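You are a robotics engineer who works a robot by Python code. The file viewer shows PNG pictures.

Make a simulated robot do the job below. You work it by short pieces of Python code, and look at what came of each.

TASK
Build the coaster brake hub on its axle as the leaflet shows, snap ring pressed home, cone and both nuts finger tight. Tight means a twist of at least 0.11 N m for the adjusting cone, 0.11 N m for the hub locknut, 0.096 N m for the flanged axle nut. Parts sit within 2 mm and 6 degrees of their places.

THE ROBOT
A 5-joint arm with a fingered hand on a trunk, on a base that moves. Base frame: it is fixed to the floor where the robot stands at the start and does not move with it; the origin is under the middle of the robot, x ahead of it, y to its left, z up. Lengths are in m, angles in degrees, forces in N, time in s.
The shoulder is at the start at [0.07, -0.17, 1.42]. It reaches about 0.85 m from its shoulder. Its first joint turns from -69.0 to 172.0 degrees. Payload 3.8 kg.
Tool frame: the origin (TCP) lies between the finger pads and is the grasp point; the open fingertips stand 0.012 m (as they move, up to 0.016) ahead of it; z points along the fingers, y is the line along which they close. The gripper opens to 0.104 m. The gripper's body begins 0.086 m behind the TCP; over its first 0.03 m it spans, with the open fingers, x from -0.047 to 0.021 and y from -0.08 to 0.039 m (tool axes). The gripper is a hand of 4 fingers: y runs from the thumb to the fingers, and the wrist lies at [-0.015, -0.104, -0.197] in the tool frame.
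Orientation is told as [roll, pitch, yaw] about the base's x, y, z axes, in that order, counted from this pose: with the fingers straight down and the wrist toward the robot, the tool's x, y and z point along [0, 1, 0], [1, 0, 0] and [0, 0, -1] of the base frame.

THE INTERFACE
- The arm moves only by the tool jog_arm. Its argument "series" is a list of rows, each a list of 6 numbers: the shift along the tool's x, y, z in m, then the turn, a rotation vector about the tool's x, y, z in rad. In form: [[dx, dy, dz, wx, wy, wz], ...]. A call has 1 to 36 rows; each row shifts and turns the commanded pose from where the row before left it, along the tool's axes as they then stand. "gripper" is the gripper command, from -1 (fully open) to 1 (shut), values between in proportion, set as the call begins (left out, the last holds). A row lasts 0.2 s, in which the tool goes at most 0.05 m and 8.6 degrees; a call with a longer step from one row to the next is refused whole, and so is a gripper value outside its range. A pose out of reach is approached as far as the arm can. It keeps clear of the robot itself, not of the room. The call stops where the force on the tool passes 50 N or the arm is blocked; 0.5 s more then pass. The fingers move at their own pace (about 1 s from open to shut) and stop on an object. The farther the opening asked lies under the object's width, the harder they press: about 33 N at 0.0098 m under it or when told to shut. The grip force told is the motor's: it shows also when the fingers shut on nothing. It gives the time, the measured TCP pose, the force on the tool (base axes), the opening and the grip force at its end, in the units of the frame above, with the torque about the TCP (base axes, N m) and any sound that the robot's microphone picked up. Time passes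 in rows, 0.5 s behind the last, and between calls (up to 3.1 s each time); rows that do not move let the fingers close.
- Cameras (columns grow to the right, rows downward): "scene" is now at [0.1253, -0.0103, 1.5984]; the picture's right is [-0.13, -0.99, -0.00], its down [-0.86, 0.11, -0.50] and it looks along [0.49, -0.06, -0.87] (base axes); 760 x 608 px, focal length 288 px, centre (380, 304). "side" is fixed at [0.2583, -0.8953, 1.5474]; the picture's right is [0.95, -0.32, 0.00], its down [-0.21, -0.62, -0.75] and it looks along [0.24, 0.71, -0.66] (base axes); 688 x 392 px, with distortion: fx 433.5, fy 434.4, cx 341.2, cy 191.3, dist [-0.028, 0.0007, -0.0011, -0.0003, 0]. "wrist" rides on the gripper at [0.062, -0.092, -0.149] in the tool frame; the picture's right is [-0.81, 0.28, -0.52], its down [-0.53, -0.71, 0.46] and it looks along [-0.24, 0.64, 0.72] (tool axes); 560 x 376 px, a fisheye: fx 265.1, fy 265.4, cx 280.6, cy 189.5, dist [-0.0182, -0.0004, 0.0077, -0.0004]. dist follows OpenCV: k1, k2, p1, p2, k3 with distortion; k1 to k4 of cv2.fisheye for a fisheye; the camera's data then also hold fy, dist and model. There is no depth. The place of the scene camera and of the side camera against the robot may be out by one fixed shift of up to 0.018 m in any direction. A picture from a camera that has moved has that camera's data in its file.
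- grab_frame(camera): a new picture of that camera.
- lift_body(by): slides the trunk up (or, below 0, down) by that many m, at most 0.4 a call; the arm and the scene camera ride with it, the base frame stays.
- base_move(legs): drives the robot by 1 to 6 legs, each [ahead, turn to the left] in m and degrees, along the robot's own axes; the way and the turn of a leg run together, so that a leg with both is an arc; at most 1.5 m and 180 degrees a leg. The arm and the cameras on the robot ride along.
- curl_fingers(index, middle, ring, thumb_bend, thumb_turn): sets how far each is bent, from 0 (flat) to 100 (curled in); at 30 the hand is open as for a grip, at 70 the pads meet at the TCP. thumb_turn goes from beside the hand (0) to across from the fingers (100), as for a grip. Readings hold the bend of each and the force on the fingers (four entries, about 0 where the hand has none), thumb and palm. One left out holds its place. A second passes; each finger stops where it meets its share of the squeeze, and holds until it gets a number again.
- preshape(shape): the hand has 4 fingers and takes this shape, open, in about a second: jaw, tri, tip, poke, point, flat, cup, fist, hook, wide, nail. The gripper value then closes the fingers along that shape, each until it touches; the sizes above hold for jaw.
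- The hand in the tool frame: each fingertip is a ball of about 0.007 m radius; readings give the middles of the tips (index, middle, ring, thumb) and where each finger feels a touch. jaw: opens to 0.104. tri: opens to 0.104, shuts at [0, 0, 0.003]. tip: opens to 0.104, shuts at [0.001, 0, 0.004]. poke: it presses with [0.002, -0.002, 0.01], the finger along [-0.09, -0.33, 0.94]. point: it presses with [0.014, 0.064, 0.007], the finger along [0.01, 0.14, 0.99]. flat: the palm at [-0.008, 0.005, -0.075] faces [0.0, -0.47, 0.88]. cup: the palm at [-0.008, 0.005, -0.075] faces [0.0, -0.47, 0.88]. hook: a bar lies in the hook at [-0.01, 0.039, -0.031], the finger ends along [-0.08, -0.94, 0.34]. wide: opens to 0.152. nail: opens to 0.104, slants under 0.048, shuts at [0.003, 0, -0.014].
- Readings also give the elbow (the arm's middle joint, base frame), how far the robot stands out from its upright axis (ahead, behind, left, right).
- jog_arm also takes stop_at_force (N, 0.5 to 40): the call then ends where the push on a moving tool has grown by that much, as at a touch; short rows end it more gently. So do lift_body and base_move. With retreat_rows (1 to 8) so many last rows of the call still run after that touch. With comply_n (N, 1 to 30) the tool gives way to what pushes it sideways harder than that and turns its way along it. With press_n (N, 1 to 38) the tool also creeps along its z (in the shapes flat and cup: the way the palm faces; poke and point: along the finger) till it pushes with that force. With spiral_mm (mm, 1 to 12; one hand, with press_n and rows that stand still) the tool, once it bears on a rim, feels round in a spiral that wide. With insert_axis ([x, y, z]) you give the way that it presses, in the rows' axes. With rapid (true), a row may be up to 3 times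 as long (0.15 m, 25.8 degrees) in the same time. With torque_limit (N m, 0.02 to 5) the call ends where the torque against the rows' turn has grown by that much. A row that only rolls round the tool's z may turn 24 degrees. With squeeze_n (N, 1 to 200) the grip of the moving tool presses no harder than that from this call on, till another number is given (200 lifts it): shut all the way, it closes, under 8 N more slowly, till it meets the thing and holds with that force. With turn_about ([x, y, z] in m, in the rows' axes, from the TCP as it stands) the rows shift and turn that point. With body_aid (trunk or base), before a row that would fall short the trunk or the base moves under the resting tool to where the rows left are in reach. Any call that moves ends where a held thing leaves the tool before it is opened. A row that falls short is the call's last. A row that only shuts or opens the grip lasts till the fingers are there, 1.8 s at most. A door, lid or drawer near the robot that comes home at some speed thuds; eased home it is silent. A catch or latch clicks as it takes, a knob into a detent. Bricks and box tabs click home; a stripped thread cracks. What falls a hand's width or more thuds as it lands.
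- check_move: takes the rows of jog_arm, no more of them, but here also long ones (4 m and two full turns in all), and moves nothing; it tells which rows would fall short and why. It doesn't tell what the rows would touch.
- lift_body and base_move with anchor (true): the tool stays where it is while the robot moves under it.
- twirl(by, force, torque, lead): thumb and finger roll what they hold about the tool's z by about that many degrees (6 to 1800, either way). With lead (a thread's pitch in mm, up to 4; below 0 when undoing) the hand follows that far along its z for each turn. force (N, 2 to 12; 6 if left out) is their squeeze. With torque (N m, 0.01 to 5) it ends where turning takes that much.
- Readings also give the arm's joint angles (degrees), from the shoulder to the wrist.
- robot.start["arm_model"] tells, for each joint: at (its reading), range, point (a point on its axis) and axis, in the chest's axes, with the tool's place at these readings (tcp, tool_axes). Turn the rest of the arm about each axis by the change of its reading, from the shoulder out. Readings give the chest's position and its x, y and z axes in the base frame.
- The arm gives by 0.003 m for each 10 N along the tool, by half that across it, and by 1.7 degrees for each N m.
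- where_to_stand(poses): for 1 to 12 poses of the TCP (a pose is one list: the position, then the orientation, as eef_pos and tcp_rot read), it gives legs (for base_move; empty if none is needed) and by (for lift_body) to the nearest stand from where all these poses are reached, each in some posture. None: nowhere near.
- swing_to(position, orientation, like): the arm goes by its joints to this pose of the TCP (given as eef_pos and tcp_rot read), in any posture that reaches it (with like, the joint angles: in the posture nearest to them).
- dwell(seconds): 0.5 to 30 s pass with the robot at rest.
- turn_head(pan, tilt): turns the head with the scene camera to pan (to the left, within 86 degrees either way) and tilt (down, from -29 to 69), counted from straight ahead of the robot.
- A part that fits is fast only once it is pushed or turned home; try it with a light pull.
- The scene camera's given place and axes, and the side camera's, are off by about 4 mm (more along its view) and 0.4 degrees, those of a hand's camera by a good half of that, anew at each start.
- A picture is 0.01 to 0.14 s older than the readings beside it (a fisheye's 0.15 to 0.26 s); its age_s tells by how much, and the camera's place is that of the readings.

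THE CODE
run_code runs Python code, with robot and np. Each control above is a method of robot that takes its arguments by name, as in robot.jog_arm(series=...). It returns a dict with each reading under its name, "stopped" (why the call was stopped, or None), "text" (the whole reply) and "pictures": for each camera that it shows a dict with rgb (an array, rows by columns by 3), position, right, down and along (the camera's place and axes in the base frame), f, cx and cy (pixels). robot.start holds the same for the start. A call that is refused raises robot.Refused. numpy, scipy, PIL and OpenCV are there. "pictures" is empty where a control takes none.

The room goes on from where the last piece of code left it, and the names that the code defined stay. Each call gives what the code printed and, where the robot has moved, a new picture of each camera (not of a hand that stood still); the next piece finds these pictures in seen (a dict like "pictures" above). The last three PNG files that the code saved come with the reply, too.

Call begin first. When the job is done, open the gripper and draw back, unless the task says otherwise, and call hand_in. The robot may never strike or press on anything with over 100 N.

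Request:
begin()

```text
The code runs in /workdir/runs/start0.
time: 0.0
eef_pos: [0.3312, -0.3739, 0.9808]
tcp_rot: [0.0, 0.0, 0.0]
ft_force: [0.4, 0.3, 0.1]
ft_torque: [0.01, 0.03, -0.04]
opening: 0.1035
grip_force: 0.1
shape: jaw
bend: [30.0, 30.0, 30.0, 30.0, 97.0]
finger forces: [0.1, 0.1, 0.0, 0.0, 0.0, 0.0]
fingertips: [[0.006, 0.0582, 0.0026], [-0.0111, 0.0594, 0.004], [-0.0278, 0.0591, 0.0004], [0.0002, -0.059, 0.0015]]
joint angles: [-53.0, 84.8, 0.0, 121.1, 0.0, -31.2, 84.8]
elbow: [0.0641, -0.5079, 1.3771]
trunk travel left (down, up): [-0.872, 0.068]
robot x, y, heading: [0.0001, 0.0005, -0.1]
stands out: [0.408, 0.272, 0.309, 0.577]
chest position: [0.0006, -0.0001, 1.4191]
chest axes: [[1.0, 0.0, 0.0], [0.0, 1.0, 0.0003], [0.0, -0.0003, 1.0]]
head pan, tilt: [-7.4, 60.2]
at 0 s; pictures: scene, wrist, side
```

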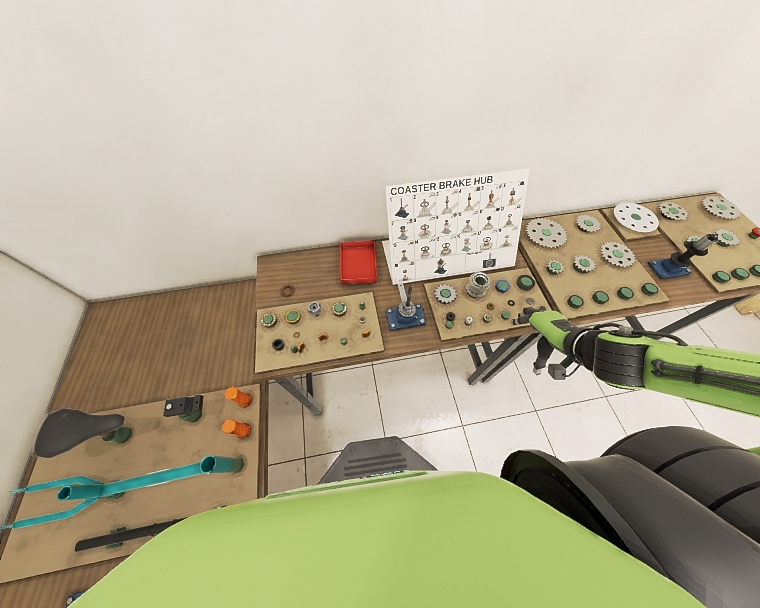

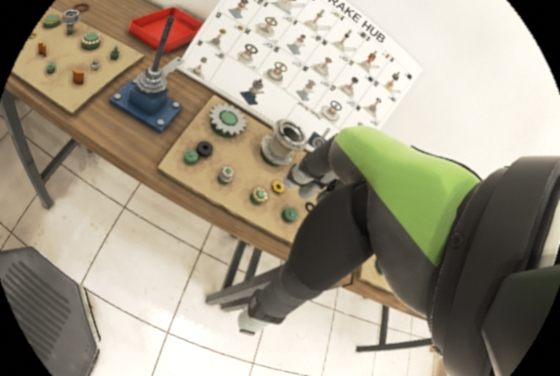

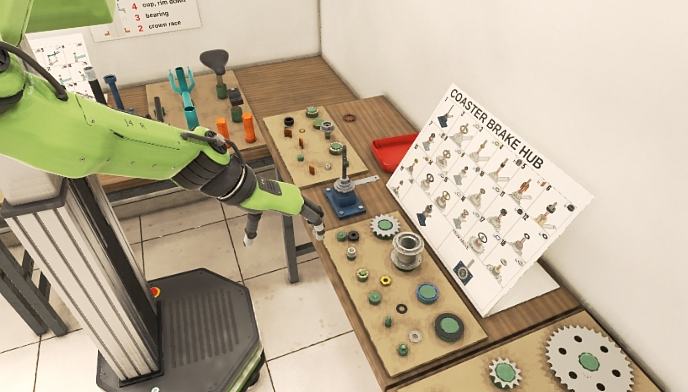

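```python
import os, json
from PIL import Image
print(os.getcwd(), os.listdir('.'))
s=robot.start
for k,v in s.items():
    if k!='pictures': print(k, v if k!='text' else '')
for c,p in s['pictures'].items():
    print(c,{k:(v if k!='rgb' else v.shape) for k,v in p.items()})
def crop(rgb,box,scale,name):
    im=Image.fromarray(np.asarray(rgb).astype(np.uint8)).crop(box)
    im=im.resize((int(im.width*scale),int(im.height*scale)),Image.LANCZOS); im.save(name)
crop(s['pictures']['scene']['rgb'],(240,155,560,385),4,'a.png')
crop(s['pictures']['side']['rgb'],(250,70,610,392),3.5,'b.png')
```

```text
/workdir/runs/start0 ['now.json', '.link', '.new', '.mark', '.shown', 'printed.txt', 'pics']
stopped None
text 
time 0.0
eef_pos [0.3312, -0.3739, 0.9808]
tcp_rot [0.0, 0.0, 0.0]
ft_force [0.4, 0.3, 0.1]
ft_torque [0.01, 0.03, -0.04]
opening 0.1035
grip_force 0.1
shape jaw
bend [30.0, 30.0, 30.0, 30.0, 97.0]
finger forces [0.1, 0.1, 0.0, 0.0, 0.0, 0.0]
fingertips [[0.006, 0.0582, 0.0026], [-0.0111, 0.0594, 0.004], [-0.0278, 0.0591, 0.0004], [0.0002, -0.059, 0.0015]]
joint angles [-53.0, 84.8, 0.0, 121.1, 0.0, -31.2, 84.8]
elbow [0.0641, -0.5079, 1.3771]
trunk travel left (down, up) [-0.872, 0.068]
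robot x, y, heading [0.0001, 0.0005, -0.1]
stands out [0.408, 0.272, 0.309, 0.577]
chest position [0.0006, -0.0001, 1.4191]
chest axes [[1.0, 0.0, 0.0], [0.0, 1.0, 0.0003], [0.0, -0.0003, 1.0]]
head pan, tilt [-7.4, 60.2]
arm_model {'at': [-53.01, 84.81, 0.0, 121.15, 0.0, -31.15, 84.81], 'range': [[-66.0, 170.0], [-23.0, 147.0], [0.0, 0.0], [2.0, 144.0], [0.0, 0.0], [-115.0, 115.0], [-172.0, 172.0]], 'point': [[0.07, -0.1, 0.0001], [0.07, -0.1692, 0.0001], [0.0626, -0.2706, -0.0054], [0.0633, -0.5073, -0.042], [0.1208, -0.4859, -0.115], [0.2272, -0.3866, -0.2414], [0.2603, -0.3866, -0.2853]], 'axis': [[0.0, -1.0, 0.0003], [-0.6017, 0.0002, 0.7987], [0.0, 0.0, 0.0], [0.7954, -0.0904, 0.5993], [0.0, 0.0, 0.0], [0.7954, -0.0904, 0.5993], [0.6017, -0.0003, -0.7987]], 'slides': [False, False, False, False, False, False, False], 'tcp': [0.3317, -0.3717, -0.4387], 'tool_axes': [[0.0, 1.0, -0.0003], [1.0, 0.0, -0.0001], [-0.0001, -0.0003, -1.0]]}
scene {'position': array([ 0.1253, -0.0103,  1.5984]), 'right': array([-1.295e-01, -9.916e-01, -3.000e-04]), 'down': array([-0.8606,  0.1125, -0.4968]), 'along': array([ 0.4926, -0.0641, -0.8679]), 'f': 287.6, 'cx': 380.0, 'cy': 304.0, 'age_s': 0.039, 'rgb': (608, 760, 3)}
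wrist {'position': array([ 0.2397, -0.3119,  1.1305]), 'right': array([ 0.2746, -0.8106,  0.5172]), 'down': array([-0.7141, -0.5322, -0.4549]), 'along': array([ 0.644 , -0.2444, -0.7249]), 'f': 265.1, 'cx': 280.6, 'cy': 189.5, 'fy': 265.4, 'dist': array([-0.0182, -0.0004,  0.0077, -0.0004]), 'model': 'fisheye', 'age_s': 0.22, 'rgb': (376, 560, 3)}
side {'position': array([ 0.2583, -0.8953,  1.5474]), 'right': array([ 0.9463, -0.3233,  0.    ]), 'down': array([-0.2124, -0.6217, -0.7539]), 'along': array([ 0.2438,  0.7134, -0.657 ]), 'f': 433.5, 'cx': 341.2, 'cy': 191.3, 'fy': 434.4, 'dist': array([-0.028 ,  0.0007, -0.0011, -0.0003,  0.    ]), 'model': 'radial', 'age_s': 0.032, 'rgb': (392, 688, 3)}
at 0 s; pictures: a.png, b.png
```

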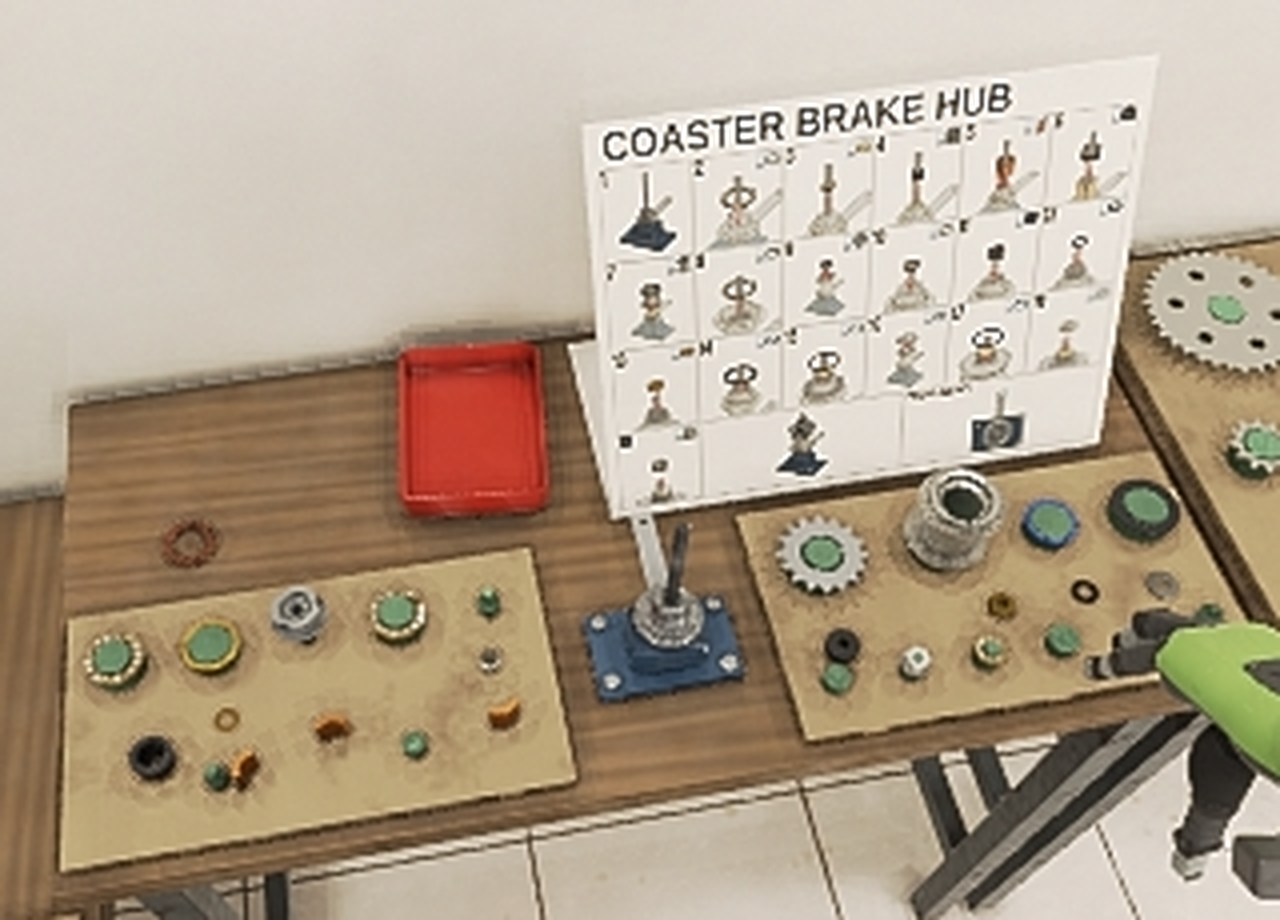

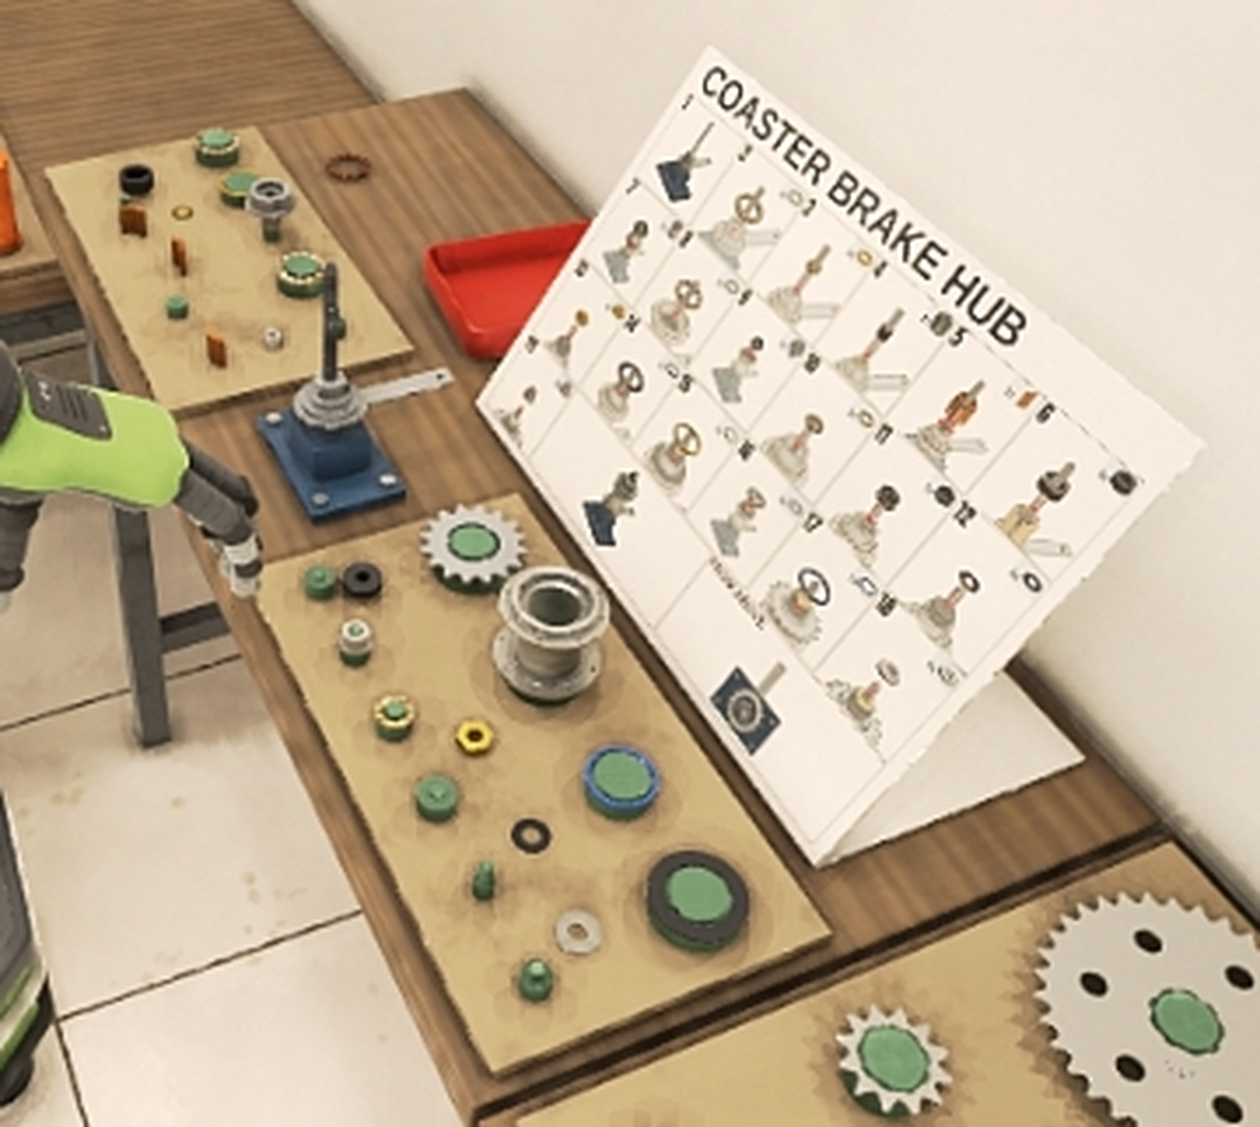

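```python
import cv2
from scipy.spatial.transform import Rotation as Rot
from scipy.optimize import least_squares
np.set_printoptions(precision=4,suppress=True,linewidth=160)
R0=np.array([[0,1,0],[1,0,0],[0,0,-1.]]).T
def rpy2R(rpy): return Rot.from_euler('xyz',rpy,degrees=True).as_matrix()@R0
def R2rpy(R): return Rot.from_matrix(R@R0.T).as_euler('xyz',degrees=True)
def camR(p): return np.array([p['right'],p['down'],p['along']]).T
def camK(p): return np.array([[p['f'],0,p['cx']],[0,p.get('fy',p['f']),p['cy']],[0,0,1.]])
def ray(p,uv):
    uv=np.array(uv,float).reshape(-1,1,2)
    m=p.get('model')
    if m=='fisheye': n=cv2.fisheye.undistortPoints(uv,camK(p),np.array(p['dist']))
    elif m=='radial': n=cv2.undistortPoints(uv,camK(p),np.array(p['dist']))
    else: n=cv2.undistortPoints(uv,camK(p),None)
    n=n.reshape(-1,2); d=np.c_[n,np.ones(len(n))]@camR(p).T
    d/=np.linalg.norm(d,axis=1)[:,None]
    return d[0] if len(d)==1 else d
def proj(p,X):
    X=np.array(X,float); one=X.ndim==1
    Xc=(X.reshape(-1,3)-p['position'])@camR(p)
    m=p.get('model')
    if m=='fisheye':
        r=np.hypot(Xc[:,0],Xc[:,1]); th=np.arctan2(r,Xc[:,2]); k=p['dist']
        td=th*(1+k[0]*th**2+k[1]*th**4+k[2]*th**6+k[3]*th**8)
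        sc=td/np.maximum(r,1e-12)
        uv=np.c_[p['f']*Xc[:,0]*sc+p['cx'],p['fy']*Xc[:,1]*sc+p['cy']]
    else:
        x=Xc[:,0]/Xc[:,2]; y=Xc[:,1]/Xc[:,2]
        if m=='radial':
            k1,k2,p1,p2,k3=p['dist']; r2=x*x+y*y; g=1+k1*r2+k2*r2**2+k3*r2**3
            x,y=x*g+2*p1*x*y+p2*(r2+2*x*x), y*g+p1*(r2+2*y*y)+2*p2*x*y
        uv=np.c_[p['f']*x+p['cx'],p.get('fy',p['f'])*y+p['cy']]
    return uv[0] if one else uv
def onz(p,uv,z):
    d=ray(p,uv); t=(z-p['position'][2])/d[...,2]
    return p['position']+d*t[...,None]
def tri(*obs):
    A=np.zeros((3,3)); b=np.zeros(3)
    for p,uv in obs:
        d=ray(p,uv); M=np.eye(3)-np.outer(d,d); A+=M; b+=M@p['position']
    X=np.linalg.solve(A,b)
    return X,[np.round(proj(p,X)-uv,1) for p,uv in obs]
S0=s['pictures']['scene']; D0=s['pictures']['side']; W0=s['pictures']['wrist']
a=lambda x,y:(240+x/4,155+y/4); b=lambda x,y:(250+x/3.5,70+y/3.5)
for n,u,v in [('axle top',a(682,525),b(330,267)),('leaf TL',a(583,125),b(710,46)),('leaf TR',a(1158,56),b(1205,443)),('leaf BL',a(612,518),b(477,403)),('leaf BR',a(1100,443),b(818,864)),
  ('rust ring',a(190,543),b(348,167)),('black washer',a(1085,591),b(530,835)),('yellow nut',a(1001,604),b(475,736)),('table corner',a(69,405),b(466,88)),('boardL NL',a(60,872),b(46,168)),('boardL FR',a(530,548),b(413,350)),('brass',a(227,718),b(182,212))]:
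    print(n,*tri((S0,u),(D0,v)))
AM=s['arm_model']
def fk(q,chest=None):
    T=np.eye(4)
    for i in range(7):
        ax=np.array(AM['axis'][i])
        if np.linalg.norm(ax)<.5: continue
        R=Rot.from_rotvec(ax/np.linalg.norm(ax)*np.radians(q[i]-AM['at'][i])).as_matrix()
        P=np.array(AM['point'][i]); M=np.eye(4); M[:3,:3]=R; M[:3,3]=P-R@P
        T=T@M
    return T[:3,:3]@np.array(AM['tcp'])+T[:3,3], T[:3,:3]@np.array(AM['tool_axes']).T
print(fk(s['joint angles']))
print([m for m in dir(robot) if not m.startswith('_')])
print(robot.check_move(series=[[0,0,0,0,0,0.5]])['text'])
print(robot.check_move(series=[[0,0.1,0,0,0,0]])['text'])
print(robot.check_move(series=[[0.2,0,0,0,0,0]])['text'])
print(robot.check_move(series=[[0,0,0.1,0,0,0]])['text'])
```

```text
axle top [ 0.521  -0.1401  0.9818] [array([-0.2, -1.3]), array([-1.1,  0.9])]
leaf TL [ 0.7949 -0.113   1.0763] [array([-0.2, -1.9]), array([-1.4,  1.7])]
leaf TR [ 0.8159 -0.5343  1.076 ] [array([ 0.1, -1.9]), array([-2.3,  2.3])]
leaf BL [ 0.643  -0.1196  0.816 ] [array([-0.3, -1.6]), array([-1.6,  1.3])]
leaf BR [ 0.6645 -0.5425  0.8168] [array([-0.3, -1.6]), array([-2.3,  1.8])]
rust ring [0.6634 0.2222 0.816 ] [array([-0.4, -1.7]), array([-1.3,  1.2])]
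black washer [ 0.5224 -0.4751  0.821 ] [array([-0.3, -1.2]), array([-1.7,  1.2])]
yellow nut [ 0.5186 -0.4048  0.8241] [array([-0.4, -1.4]), array([-1.8,  1.3])]
table corner [0.8279 0.3342 0.8085] [array([-0.4, -1.7]), array([-1.1,  1.3])]
boardL NL [0.4014 0.3012 0.8218] [array([-0.4, -2.3]), array([-1.7,  1.1])]
boardL FR [ 0.6198 -0.0495  0.82  ] [array([-0.3, -1.5]), array([-1.4,  1.2])]
brass [0.4995 0.1882 0.8245] [array([-0.3, -1.6]), array([-1.3,  0.9])]
(array([ 0.3318, -0.3723, -0.4388]), array([[ 0.001 ,  1.    , -0.0001],
       [ 1.    , -0.001 , -0.0017],
       [-0.0017, -0.0001, -1.    ]]))
['Refused', 'start']
would fall short: row 1 (row 1: the arm can't take that pose from this posture; short by 0.002 m and 25.0 degrees; no clear posture reaches the last pose from here; with body_aid the robot looks for a place from which the rows are in reach)
fingertips at the last pose, as now bent (base frame): [[0.385, -0.395, 0.978], [0.378, -0.41, 0.977], [0.37, -0.425, 0.981], [0.28, -0.344, 0.979]]
would fall short: row 1 (row 1: the arm can't take that pose from this posture; short by 0.099 m and 0.0 degrees; no clear posture reaches the last pose from here; it does with the base 0.1 m ahead and 0.0 to the left; with body_aid the robot looks for a place from which the rows are in reach)
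fingertips at the last pose, as now bent (base frame): [[0.49, -0.366, 0.978], [0.491, -0.383, 0.977], [0.491, -0.4, 0.981], [0.373, -0.372, 0.979]]
would fall short: row 1 (row 1: the arm can't take that pose from this posture; short by 0.197 m and 0.0 degrees; no clear posture reaches the last pose from here; it does with the tool turned by [0.0, -15.0, 0.0] degrees about the base axes; with body_aid the robot looks for a place from which the rows are in reach)
fingertips at the last pose, as now bent (base frame): [[0.39, -0.166, 0.978], [0.391, -0.183, 0.977], [0.391, -0.2, 0.981], [0.273, -0.172, 0.979]]
would fall short: row 1 (row 1: the arm can't take that pose from this posture; short by 0.099 m and 0.0 degrees; the last pose is in reach with the trunk moved by -0.1 m; with body_aid the robot looks for a place from which the rows are in reach)
fingertips at the last pose, as now bent (base frame): [[0.39, -0.366, 0.878], [0.391, -0.383, 0.877], [0.391, -0.4, 0.881], [0.273, -0.372, 0.879]]
at 0 s; pictures: scene, wrist, side
```

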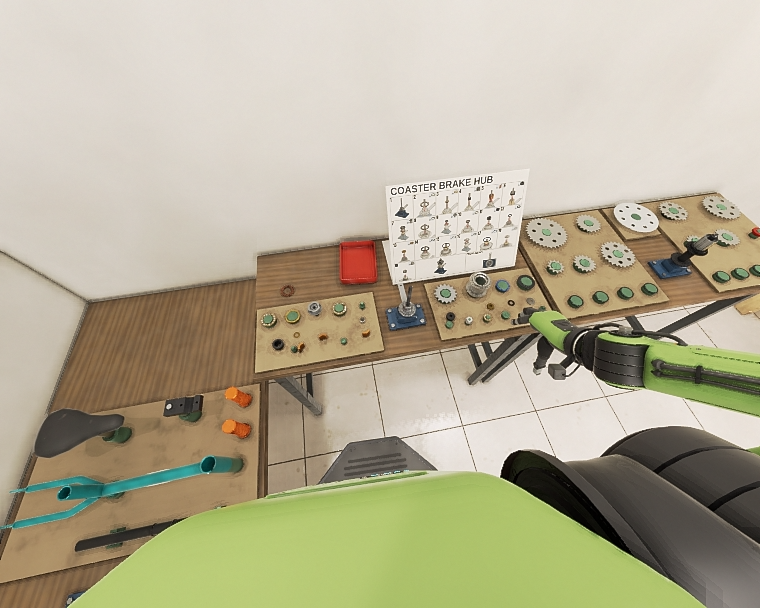

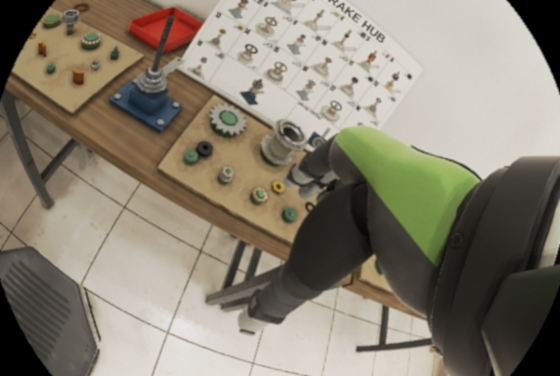

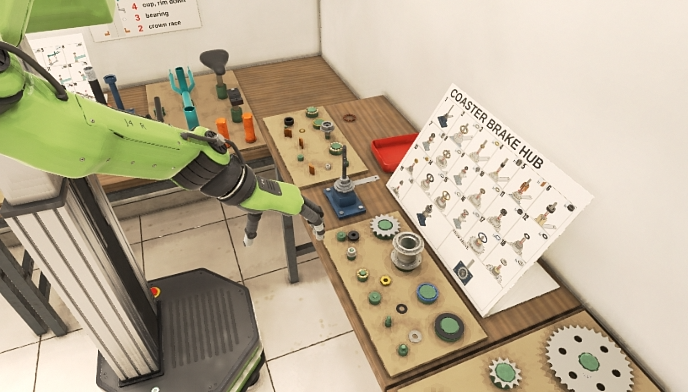

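```python
IDX=[0,1,3,5,6]
LO=np.array([AM['range'][i][0] for i in IDX]); HI=np.array([AM['range'][i][1] for i in IDX])
_ax=[np.array(AM['axis'][i])/np.linalg.norm(AM['axis'][i]) for i in IDX]; _pt=[np.array(AM['point'][i]) for i in IDX]; _at=np.array([AM['at'][i] for i in IDX])
_tcp=np.array(AM['tcp']); _TA=np.array(AM['tool_axes']).T
def rod(a,t):
    K=np.array([[0,-a[2],a[1]],[a[2],0,-a[0]],[-a[1],a[0],0]]); return np.eye(3)+np.sin(t)*K+(1-np.cos(t))*K@K
def fk5(q,pts=False):
    R=np.eye(3); t=np.zeros(3); P=[]
    for i in range(5):
        P.append(R@_pt[i]+t)
        r=rod(_ax[i],np.radians(q[i]-_at[i])); t=t+R@(_pt[i]-r@_pt[i]); R=R@r
    if pts: return R@_tcp+t,R@_TA,P
    return R@_tcp+t,R@_TA
def q7(q): return [q[0],q[1],0,q[2],0,q[3],q[4]]
def q5(q): return np.array([q[i] for i in IDX])
def ik_down(p,q0,zdir=np.array([0,0,-1.])):
    def f(q):
        P,R=fk5(q); return np.r_[P-p,0.2*(R[:,2]-zdir)]
    r=least_squares(f,np.clip(q0,LO+1e-3,HI-1e-3),bounds=(LO,HI),x_scale=50,max_nfev=100)
    return r.x,np.linalg.norm(r.fun)
rng=np.random.default_rng(0)
def all_down(p,n=12):
    out=[]
    for k in range(n):
        q0=_at if k==0 else rng.uniform(LO,HI)
        q,e=ik_down(np.array(p),q0)
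        if e<5e-4 and not any(np.abs(q-o).max()<2 for o in out): out.append(q)
    return out
import time
t0=time.time()
for z in (-0.55,-0.44,-0.3):
  for x in (0.35,0.45,0.55):
    for y in (-0.5,-0.35,-0.2,-0.05,0.1):
        so=all_down([x,y,z],8)
        print(z,x,y,[(int(R2rpy(fk5(q)[1])[2]),list(np.round(q).astype(int))) for q in so])
print(time.time()-t0)
```

```text
-0.55 0.35 -0.5 [(-79, [np.int64(-12), np.int64(38), np.int64(89), np.int64(-73), np.int64(89)])]
-0.55 0.35 -0.35 [(-29, [np.int64(-24), np.int64(30), np.int64(107), np.int64(-53), np.int64(49)])]
-0.55 0.35 -0.2 [(-6, [np.int64(-24), np.int64(8), np.int64(113), np.int64(-53), np.int64(12)])]
-0.55 0.35 -0.05 [(15, [np.int64(-23), np.int64(-17), np.int64(111), np.int64(-53), np.int64(-27)])]
-0.55 0.35 0.1 []
-0.55 0.45 -0.5 [(-62, [np.int64(4), np.int64(33), np.int64(74), np.int64(-61), np.int64(65)])]
-0.55 0.45 -0.35 [(-31, [np.int64(-5), np.int64(23), np.int64(93), np.int64(-58), np.int64(40)]), (-174, [np.int64(40), np.int64(15), np.int64(30), np.int64(-106), np.int64(161)])]
-0.55 0.45 -0.2 [(-7, [np.int64(-7), np.int64(6), np.int64(100), np.int64(-57), np.int64(10)])]
-0.55 0.45 -0.05 [(16, [np.int64(-5), np.int64(-13), np.int64(97), np.int64(-57), np.int64(-22)])]
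-0.55 0.45 0.1 []
-0.55 0.55 -0.5 [(-51, [np.int64(25), np.int64(28), np.int64(47), np.int64(-47), np.int64(45)])]
-0.55 0.55 -0.35 [(-29, [np.int64(13), np.int64(18), np.int64(72), np.int64(-53), np.int64(30)])]
-0.55 0.55 -0.2 [(-6, [np.int64(10), np.int64(5), np.int64(80), np.int64(-54), np.int64(7)])]
-0.55 0.55 -0.05 [(15, [np.int64(12), np.int64(-10), np.int64(77), np.int64(-53), np.int64(-17)])]
-0.55 0.55 0.1 [(38, [np.int64(21), np.int64(-22), np.int64(59), np.int64(-50), np.int64(-36)])]
-0.44 0.35 -0.5 [(26, [np.int64(-55), np.int64(93), np.int64(85), np.int64(20), np.int64(71)])]
-0.44 0.35 -0.35 [(-47, [np.int64(-21), np.int64(37), np.int64(127), np.int64(-85), np.int64(67)])]
-0.44 0.35 -0.2 [(-9, [np.int64(-22), np.int64(10), np.int64(134), np.int64(-76), np.int64(16)])]
-0.44 0.35 -0.05 [(22, [np.int64(-21), np.int64(-22), np.int64(131), np.int64(-78), np.int64(-36)])]
-0.44 0.35 0.1 []
-0.44 0.45 -0.5 []
-0.44 0.45 -0.35 [(-42, [np.int64(-2), np.int64(28), np.int64(112), np.int64(-84), np.int64(51)])]
-0.44 0.45 -0.2 [(-9, [np.int64(-4), np.int64(7), np.int64(120), np.int64(-79), np.int64(12)])]
-0.44 0.45 -0.05 [(21, [np.int64(-2), np.int64(-16), np.int64(116), np.int64(-80), np.int64(-27)])]
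-0.44 0.45 0.1 []
-0.44 0.55 -0.5 [(-62, [np.int64(23), np.int64(32), np.int64(71), np.int64(-74), np.int64(55)])]
-0.44 0.55 -0.35 [(-36, [np.int64(14), np.int64(22), np.int64(93), np.int64(-77), np.int64(36)])]
-0.44 0.55 -0.2 [(-8, [np.int64(12), np.int64(5), np.int64(100), np.int64(-76), np.int64(9)])]
-0.44 0.55 -0.05 [(19, [np.int64(14), np.int64(-12), np.int64(96), np.int64(-76), np.int64(-20)])]
-0.44 0.55 0.1 []
-0.3 0.35 -0.5 []
-0.3 0.35 -0.35 []
-0.3 0.35 -0.2 [(70, [np.int64(-44), np.int64(128), np.int64(132), np.int64(3), np.int64(72)]), (37, [np.int64(-44), np.int64(123), np.int64(144), np.int64(-28), np.int64(94)])]
-0.3 0.35 -0.05 []
-0.3 0.35 0.1 []
-0.3 0.45 -0.5 [(52, [np.int64(-51), np.int64(114), np.int64(70), np.int64(51), np.int64(72)])]
-0.3 0.45 -0.35 [(66, [np.int64(-47), np.int64(124), np.int64(96), np.int64(35), np.int64(70)]), (126, [np.int64(-63), np.int64(145), np.int64(75), np.int64(72), np.int64(25)])]
-0.3 0.45 -0.2 [(-12, [np.int64(12), np.int64(8), np.int64(136), np.int64(-111), np.int64(14)])]
-0.3 0.45 -0.05 [(29, [np.int64(13), np.int64(-18), np.int64(131), np.int64(-112), np.int64(-30)])]
-0.3 0.45 0.1 []
-0.3 0.55 -0.5 [(-2, [np.int64(-54), np.int64(126), np.int64(80), np.int64(8), np.int64(128)]), (-71, [np.int64(33), np.int64(36), np.int64(84), np.int64(-100), np.int64(56)])]
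-0.3 0.55 -0.35 [(1, [np.int64(-52), np.int64(140), np.int64(103), np.int64(-11), np.int64(138)]), (-43, [np.int64(26), np.int64(24), np.int64(106), np.int64(-103), np.int64(38)])]
-0.3 0.55 -0.2 [(-10, [np.int64(24), np.int64(6), np.int64(115), np.int64(-102), np.int64(10)])]
-0.3 0.55 -0.05 [(23, [np.int64(26), np.int64(-14), np.int64(110), np.int64(-101), np.int64(-21)])]
-0.3 0.55 0.1 []
18.66161561012268
at 0 s; pictures: none, as the robot has not moved
```

```python
ST={}
def upd(r):
    global ST
    ST=r; return r
def brief(r,extra=()):
    ks=['time','stopped','eef_pos','tcp_rot','ft_force','ft_torque','opening','grip_force']+list(extra)
    print(' | '.join(f"{k}:{r.get(k)}" for k in ks))
qa=q5(s['joint angles']); qb,e=ik_down(np.array([0.35,-0.33,-0.44]),np.array([-21,37,127,-85,67.]))
for t in np.linspace(0,1,6):
    P,R,pts=fk5(qa+(qb-qa)*t,True); print(P,R2rpy(R),pts[2])
r=upd(robot.lift_body(by=0.05)); print(r['text'])
P,R=fk5(qb); ch=np.array(r['chest position'])
r=upd(robot.swing_to(position=list(P+ch),orientation=list(R2rpy(R)),like=q7(qb))); print(r['text']); print(qb)
```

```text
[ 0.3318 -0.3723 -0.4388] [-0.0967  0.0047 -0.0599] [ 0.0633 -0.5073 -0.042 ]
[ 0.3424 -0.3875 -0.4344] [-2.8117 -4.4401 -9.3662] [ 0.0251 -0.4968 -0.0825]
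[ 0.3469 -0.3927 -0.4333] [ -3.7492  -6.8386 -18.5181] [-0.0022 -0.4762 -0.129 ]
[ 0.3479 -0.3855 -0.4352] [ -3.2982  -6.8994 -27.1295] [-0.0172 -0.4462 -0.1782]
[ 0.3482 -0.3647 -0.4384] [ -1.9262  -4.5543 -34.583 ] [-0.0193 -0.4078 -0.2262]
[ 0.35 -0.33 -0.44] [  0.      -0.     -40.2085] [-0.0091 -0.362  -0.2695]
time: 1.2
eef_pos: [0.3312, -0.372, 1.0305]
tcp_rot: [0.0, 0.0, 0.0]
ft_force: [0.7, 0.6, -0.3]
ft_torque: [-0.02, 0.0, 0.0]
opening: 0.1035
grip_force: 0.0
shape: jaw
bend: [30.0, 30.0, 30.0, 30.0, 97.0]
finger forces: [0.0, 0.0, 0.0, 0.0, 0.2, 0.1]
fingertips: [[0.006, 0.0582, 0.0026], [-0.0111, 0.0594, 0.004], [-0.0278, 0.0591, 0.0004], [0.0002, -0.059, 0.0015]]
joint angles: [-53.0, 84.9, 0.0, 121.1, 0.0, -31.1, 84.9]
elbow: [0.0654, -0.5085, 1.4289]
trunk travel left (down, up): [-0.922, 0.018]
robot x, y, heading: [0.0001, 0.0005, -0.1]
stands out: [0.408, 0.272, 0.309, 0.577]
chest position: [0.0003, -0.0004, 1.4702]
chest axes: [[1.0, 0.0, -0.0001], [0.0, 1.0, 0.0005], [0.0001, -0.0005, 1.0]]
head pan, tilt: [-7.4, 60.2]
time: 3.6
eef_pos: [0.3499, -0.3301, 1.031]
tcp_rot: [-0.1, -0.1, -40.3]
ft_force: [-0.1, 0.2, -0.6]
ft_torque: [0.01, 0.01, 0.04]
opening: 0.1035
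grip_force: 0.0
shape: jaw
bend: [30.0, 30.0, 30.0, 30.0, 97.0]
finger forces: [0.0, 0.0, 0.1, 0.1, 0.1, 0.0]
fingertips: [[0.006, 0.0582, 0.0026], [-0.0111, 0.0594, 0.004], [-0.0278, 0.0591, 0.0004], [0.0002, -0.059, 0.0015]]
joint angles: [-22.3, 34.7, 0.0, 129.1, 0.0, -82.4, 60.8]
elbow: [-0.0078, -0.3655, 1.2014]
trunk travel left (down, up): [-0.922, 0.018]
robot x, y, heading: [0.0001, 0.0005, -0.1]
stands out: [0.41, 0.272, 0.309, 0.438]
chest position: [-0.0001, 0.0001, 1.4697]
chest axes: [[1.0, 0.0, 0.0001], [0.0, 1.0, 0.0002], [-0.0001, -0.0002, 1.0]]
head pan, tilt: [-7.4, 60.2]
[-22.4197  34.596  128.934  -82.0909  60.7423]
at 4 s; pictures: scene, wrist, side
```

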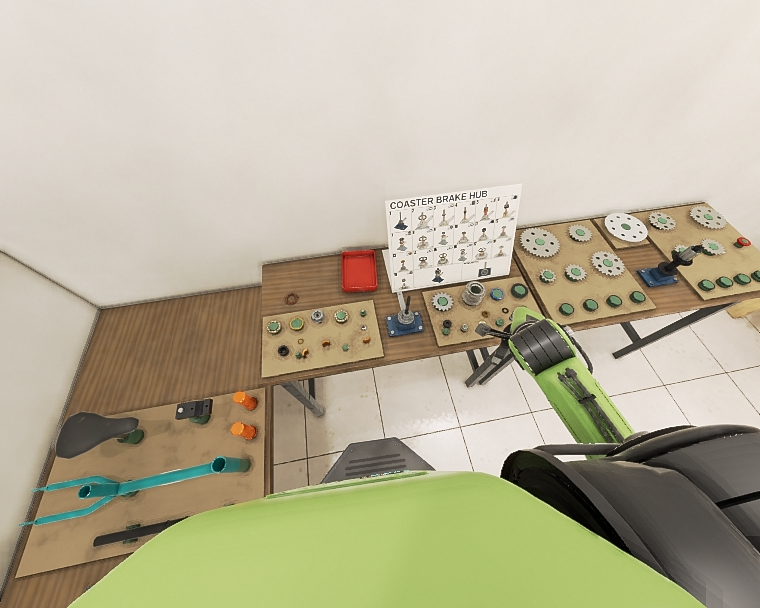

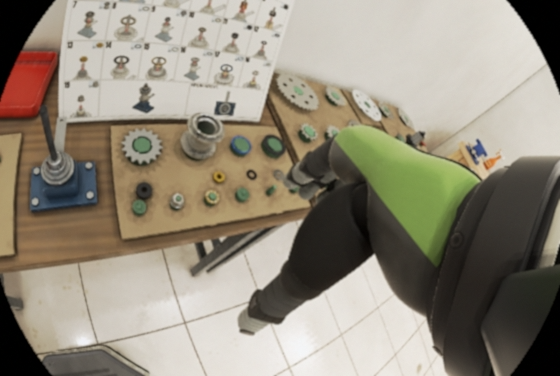

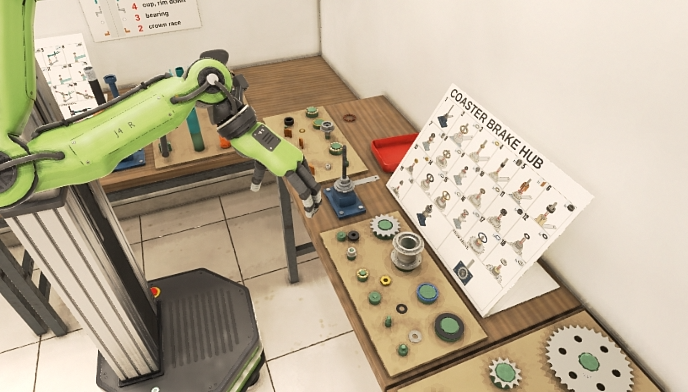

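```python
def chest(r=None):
    r=r or ST
    return np.array(r['chest position']),np.array(r['chest axes']).T
def pose(r=None):
    r=r or ST
    return np.array(r['eef_pos']),rpy2R(r['tcp_rot'])
def curq(): return q5(ST['joint angles'])
def rows_from(poses,start):
    rows=[];P,R=start
    for P2,R2 in poses:
        rows.append([float(v) for v in np.r_[R.T@(P2-P),Rot.from_matrix(R.T@R2).as_rotvec()]]); P,R=P2,R2
    return rows
def fkw(q,dz=0):
    c,C=chest(); P,R=fk5(q); return c+C@P+[0,0,dz],C@R
def jmove(qb,step=0.025,astep=5,**kw):
    qa=curq(); qb=np.array(qb,float)
    ps=[fkw(qa+(qb-qa)*t) for t in np.linspace(0,1,21)]
    L=sum(np.linalg.norm(ps[i+1][0]-ps[i][0]) for i in range(20)); A=sum(np.degrees(Rot.from_matrix(ps[i][1].T@ps[i+1][1]).magnitude()) for i in range(20))
    n=int(min(35,max(2,np.ceil(max(L/step,A/astep)))))
    poses=[fkw(qa+(qb-qa)*t) for t in np.linspace(0,1,n+1)[1:]]
    return upd(robot.jog_arm(series=rows_from(poses,fkw(qa))+[[0]*6],**kw))
# wrist camera in tool frame
Pt,Rt=pose(s); CAMP=Rt.T@(W0['position']-Pt); CAMR=Rt.T@camR(W0)
def wcam(P,R):
    d={k:W0[k] for k in ('f','fy','cx','cy','dist','model')}; M=R@CAMR
    d.update(position=P+R@CAMP,right=M[:,0],down=M[:,1],along=M[:,2]); return d
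LTL=np.array([0.7949,-0.113,1.0763]);LTR=np.array([0.8159,-0.5343,1.076]);LBL=np.array([0.643,-0.1196,0.816]);LBR=np.array([0.6645,-0.5425,0.8168])
Ln=np.cross(LTR-LTL,LBL-LTL); Ln/=np.linalg.norm(Ln); Ln*=-np.sign(Ln[0]); print(Ln)
def leaf(u,v): return (LTL*(1-u)+LTR*u)*(1-v)+(LBL*(1-u)+LBR*u)*v
HAND=np.array([[x,y,z] for x in (-0.047,0.028) for y in(-0.052,0.041) for z in(-0.129,-0.012)]+[[0.062,-0.092,-0.12],[0.09,-0.092,-0.14]])
def plan_view(u,v,q0,dz=0):
    X=leaf(u,v); eu=(LTR-LTL)/0.422; ev=(LBL-LTL)/0.30
    def f(q):
        P,R=fkw(q,dz); c=wcam(P,R); uv=proj(c,[X,X+0.01*eu,X+0.01*ev])
        J=np.array([uv[1]-uv[0],uv[2]-uv[0]]); sv=np.linalg.svd(J)[1]
        H=P+HAND@R.T
        cl=(H-LTL)@Ln
        ax=np.hypot(H[:,0]-0.521,H[:,1]+0.14)
        return np.r_[20/sv[1],20/sv[0],np.maximum(0,0.03-cl)*300,np.maximum(0,0.945-H[:,2])*300,np.maximum(0,np.minimum(0.10-ax,1.02-H[:,2]))*300,(uv[0]-[190,160])/150,(q-q0)*0.001]
    r=least_squares(f,q0,bounds=(LO+4,HI-4),x_scale=30); q=r.x
    P,R=fkw(q,dz); H=P+HAND@R.T
    print((u,v),np.round(q),P,np.round(R2rpy(R)),'px/cm',20/r.fun[:2],'uv',proj(wcam(P,R),X),'clear',((H-LTL)@Ln).min().round(3),H[:,2].min().round(3))
    return q
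views={}
for v in (0.3,0.6,0.85):
  for u in (0.17,0.5,0.83):
    views[(u,v)]=plan_view(u,v,np.array([20,15,80,-50,20.]),-0.1)
```

```text
[-0.8624 -0.0433  0.5044]
(0.17, 0.3) [ 52.   8.  41. -90.  49.] [ 0.6439 -0.2344  0.9553] [ -0.  30. -56.] px/cm [14.4196 18.9333] uv [139.7903  99.5966] clear 0.03 0.945
(0.5, 0.3) [ 55.  20.  30. -73.  42.] [ 0.6521 -0.3883  0.9478] [  1.  19. -56.] px/cm [15.9494 19.0189] uv [121.5099  98.11  ] clear 0.03 0.945
(0.83, 0.3) [ 57.  28.  15. -38.  48.] [ 0.6766 -0.5231  0.9458] [ 15.  -0. -62.] px/cm [15.1946 17.078 ] uv [127.8017 136.9349] clear 0.03 0.945
(0.17, 0.6) [ 25.  11.  73. -13. -15.] [ 0.7356 -0.2821  1.0364] [-36. -42.  22.] px/cm [13.9835 16.2332] uv [ 54.6223 228.8227] clear 0.03 0.997
(0.5, 0.6) [ 39.  20.  27.  42. -23.] [ 0.7483 -0.4107  1.044 ] [-72. -51.  46.] px/cm [21.5913 24.8067] uv [ 30.8167 191.6674] clear 0.03 0.945
(0.83, 0.6) [ 49.  25.  10.  42. -57.] [ 0.7351 -0.5177  1.0646] [-91. -21.  40.] px/cm [18.4466 20.4974] uv [ 69.4806 106.2138] clear 0.03 0.945
(0.17, 0.85) [ 27.  10.  76. -57. -30.] [ 0.6635 -0.293   0.9503] [-30.  -2.  20.] px/cm [10.2456 11.5486] uv [144.1455 137.4765] clear 0.03 0.945
(0.5, 0.85) [ 24.  23.  55.   8. -17.] [ 0.707  -0.4252  0.9884] [-51. -38.  28.] px/cm [15.0412 17.68  ] uv [ 28.2513 191.5574] clear 0.03 0.945
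(0.83, 0.85) [ 50.  29.   6.  24. -28.] [ 0.6964 -0.5778  0.9843] [-55. -29.  16.] px/cm [15.2529 17.3209] uv [ 36.6639 143.5833] clear 0.03 0.945
at 4 s; pictures: none, as the robot has not moved
```

```python
r=upd(robot.preshape(shape='fist'))
r=upd(robot.lift_body(by=-0.1)); brief(r)
def pathcheck(qa,qb):
    m=[]
    for t in np.linspace(0,1,15):
        q=qa+(qb-qa)*t
        P,R=fkw(q); H=P+np.r_[HAND,[[-0.015,-0.104,-0.197]]]@R.T
        m.append([((H-LTL)@Ln).min(),H[:,2].min(),np.min(np.hypot(np.hypot(H[:,0]-0.521,H[:,1]+0.14),np.maximum(0,H[:,2]-0.985)))])
    return np.min(m,axis=0)
def leafimg(p,u0,u1,v0,v1,ppm=3500):
    W=int((u1-u0)*0.422*ppm);H=int((v1-v0)*0.30*ppm)
    U,V=np.meshgrid(np.linspace(u0,u1,W),np.linspace(v0,v1,H)); U=U[...,None];V=V[...,None]
    X=(LTL*(1-U)+LTR*U)*(1-V)+(LBL*(1-U)+LBR*U)*V
    uv=proj(p,X.reshape(-1,3)).reshape(H,W,2).astype(np.float32)
    return cv2.remap(np.asarray(p['rgb']).astype(np.uint8),uv[...,0],uv[...,1],cv2.INTER_CUBIC)
def sharpen(im,s=3,a=1.0):
    im=im.astype(np.float32); return np.clip(im+a*(im-cv2.GaussianBlur(im,(0,0),s)),0,255).astype(np.uint8)
def save(im,n): Image.fromarray(np.clip(im,0,255).astype(np.uint8)).save(n)
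def grab(c):
    r=robot.grab_frame(camera=c); return r['pictures'][c]
print(pathcheck(curq(),views[(0.5,0.3)]),pathcheck(views[(0.5,0.3)],views[(0.17,0.3)]))
r=jmove(views[(0.5,0.3)]); print(r['text'])
LV={}
LV['a']=grab('wrist')
save(sharpen(leafimg(LV['a'],0,1,0,1,3300)),'a.png')
```

```text
time:6.9 | stopped:None | eef_pos:[0.3507, -0.3306, 0.9309] | tcp_rot:[0.0, 0.0, -40.2] | ft_force:[0.1, -0.3, 1.2] | ft_torque:[0.01, -0.02, 0.01] | opening:0.0 | grip_force:0.0
[0.0305 0.9005 0.1495] [0.0253 0.9431 0.1085]
time: 10.4
eef_pos: [0.651, -0.3896, 0.951]
tcp_rot: [1.0, 19.0, -56.2]
ft_force: [-0.4, -0.7, -0.5]
ft_torque: [0.01, 0.03, 0.0]
opening: 0.0
grip_force: 0.0
shape: fist
bend: [100.0, 100.0, 100.0, 87.0, 85.0]
finger forces: [0.0, 0.0, 0.1, 0.1, 0.0, 0.1]
fingertips: [[0.006, -0.0058, -0.0581], [-0.0102, -0.0073, -0.0586], [-0.0254, -0.0101, -0.0623], [0.0196, 0.0183, -0.0201]]
joint angles: [54.6, 19.6, 0.0, 31.8, 0.0, -73.8, 42.0]
elbow: [0.3483, -0.2833, 1.2113]
joints allow a turn about the tool's z of: [0.0, 0.0]
trunk travel left (down, up): [-0.822, 0.118]
robot x, y, heading: [0.0001, 0.0005, -0.1]
stands out: [0.704, 0.272, 0.309, 0.464]
chest position: [-0.0004, -0.0003, 1.3712]
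chest axes: [[1.0, 0.0, 0.0001], [0.0, 1.0, 0.0005], [-0.0001, -0.0005, 1.0]]
head pan, tilt: [-7.4, 60.2]
at 10 s; pictures: scene, wrist, side, a.png
```

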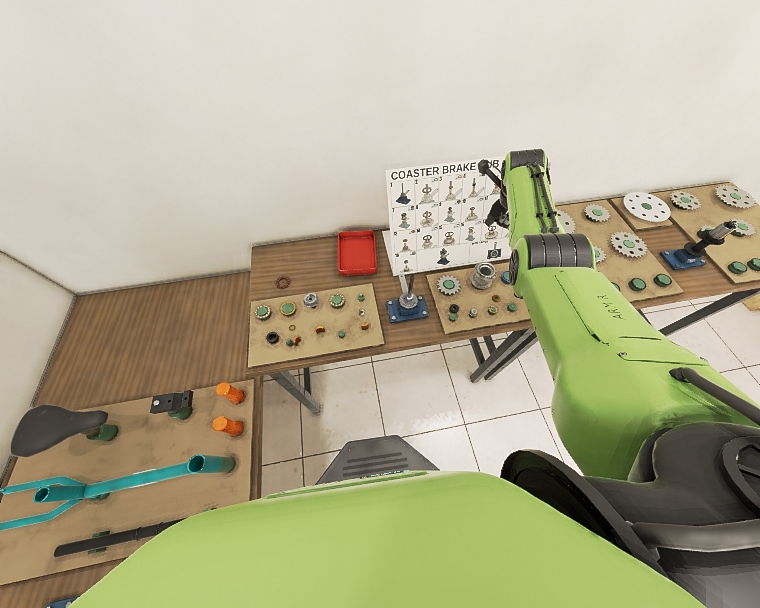

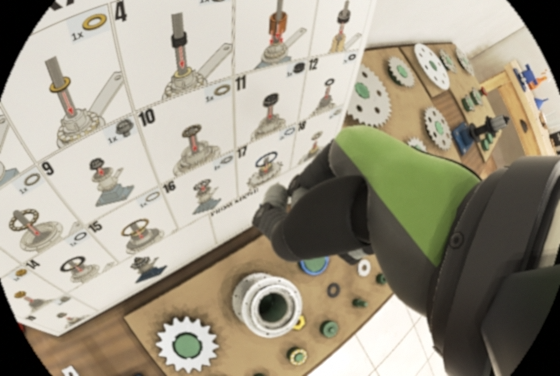

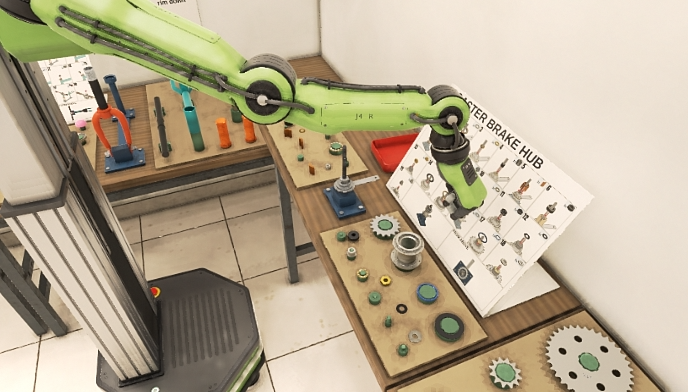

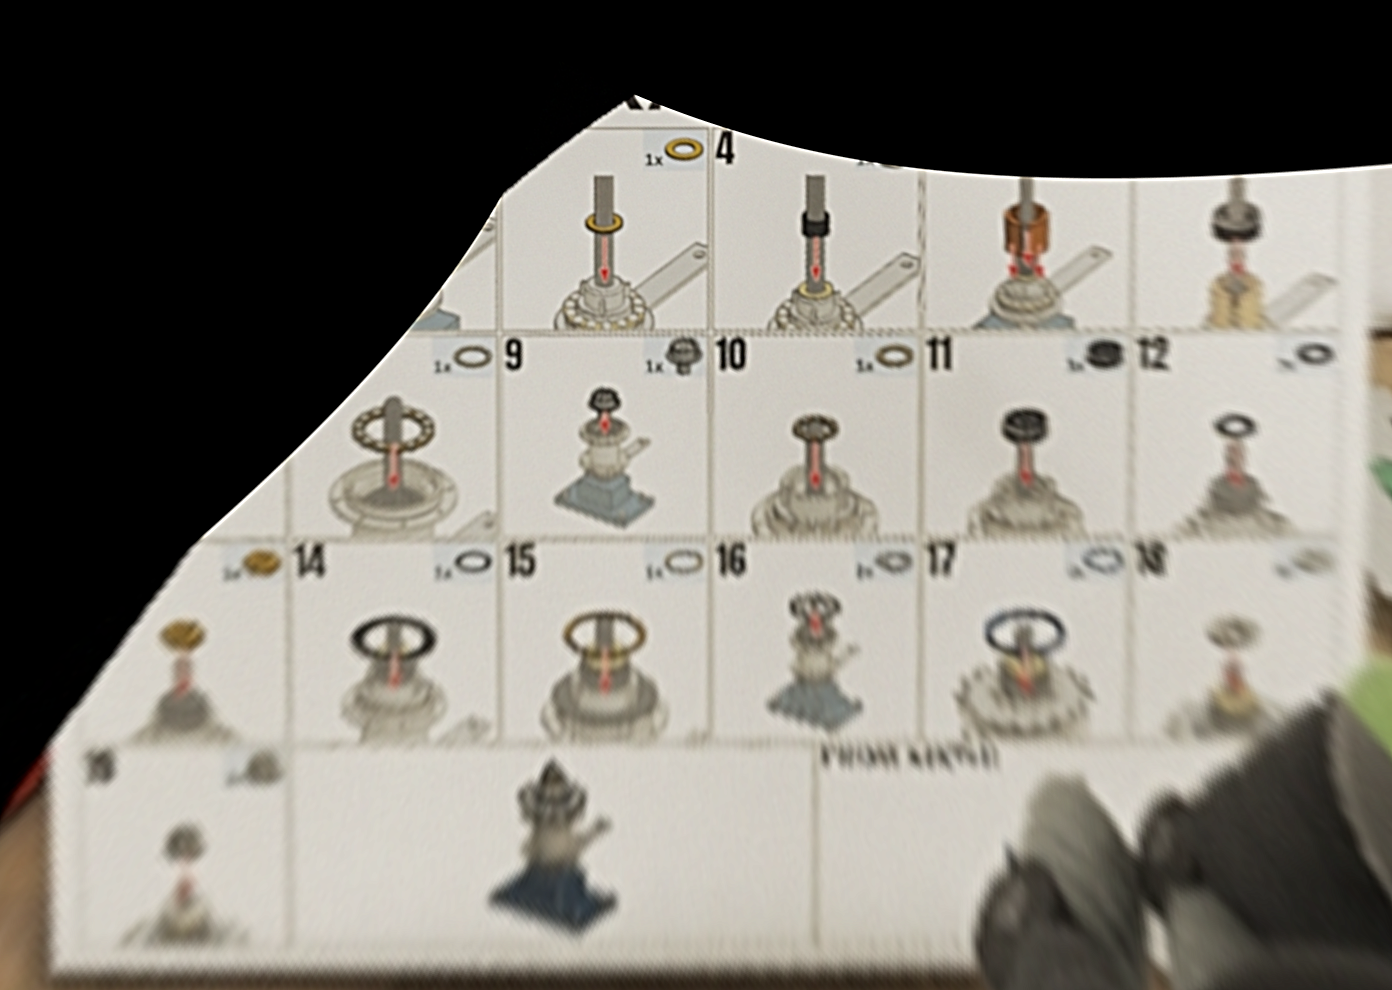

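```python
r=jmove(views[(0.17,0.3)]); brief(r)
LV['b']=grab('wrist')
save(sharpen(leafimg(LV['b'],0,0.55,0.1,1,5000),4),'a.png')
print(pathcheck(curq(),views[(0.5,0.3)]),pathcheck(views[(0.5,0.3)],views[(0.83,0.3)]))
r=jmove(views[(0.5,0.3)]); brief(r)
r=jmove(views[(0.83,0.3)]); brief(r)
LV['c']=grab('wrist')
save(sharpen(leafimg(LV['c'],0.45,1,0.1,1,5000),4),'b.png')
```

```text
time:12.3 | stopped:None | eef_pos:[0.6438, -0.2354, 0.9546] | tcp_rot:[-0.1, 30.4, -55.5] | ft_force:[-0.2, 0.9, -0.2] | ft_torque:[-0.01, 0.04, 0.0] | opening:0.0 | grip_force:0.1
[0.0251 0.9417 0.108 ] [0.0226 0.9411 0.2332]
time:14.3 | stopped:None | eef_pos:[0.6528, -0.3889, 0.9485] | tcp_rot:[1.3, 19.0, -56.5] | ft_force:[0.5, 0.1, 1.0] | ft_torque:[-0.01, -0.02, 0.02] | opening:0.0 | grip_force:0.0
time:16.1 | stopped:None | eef_pos:[0.6776, -0.5222, 0.9481] | tcp_rot:[15.2, -0.2, -61.9] | ft_force:[0.5, 0.0, -0.7] | ft_torque:[0.03, -0.01, 0.02] | opening:0.0 | grip_force:0.1
at 16 s; pictures: scene, wrist, side, a.png, b.png
```

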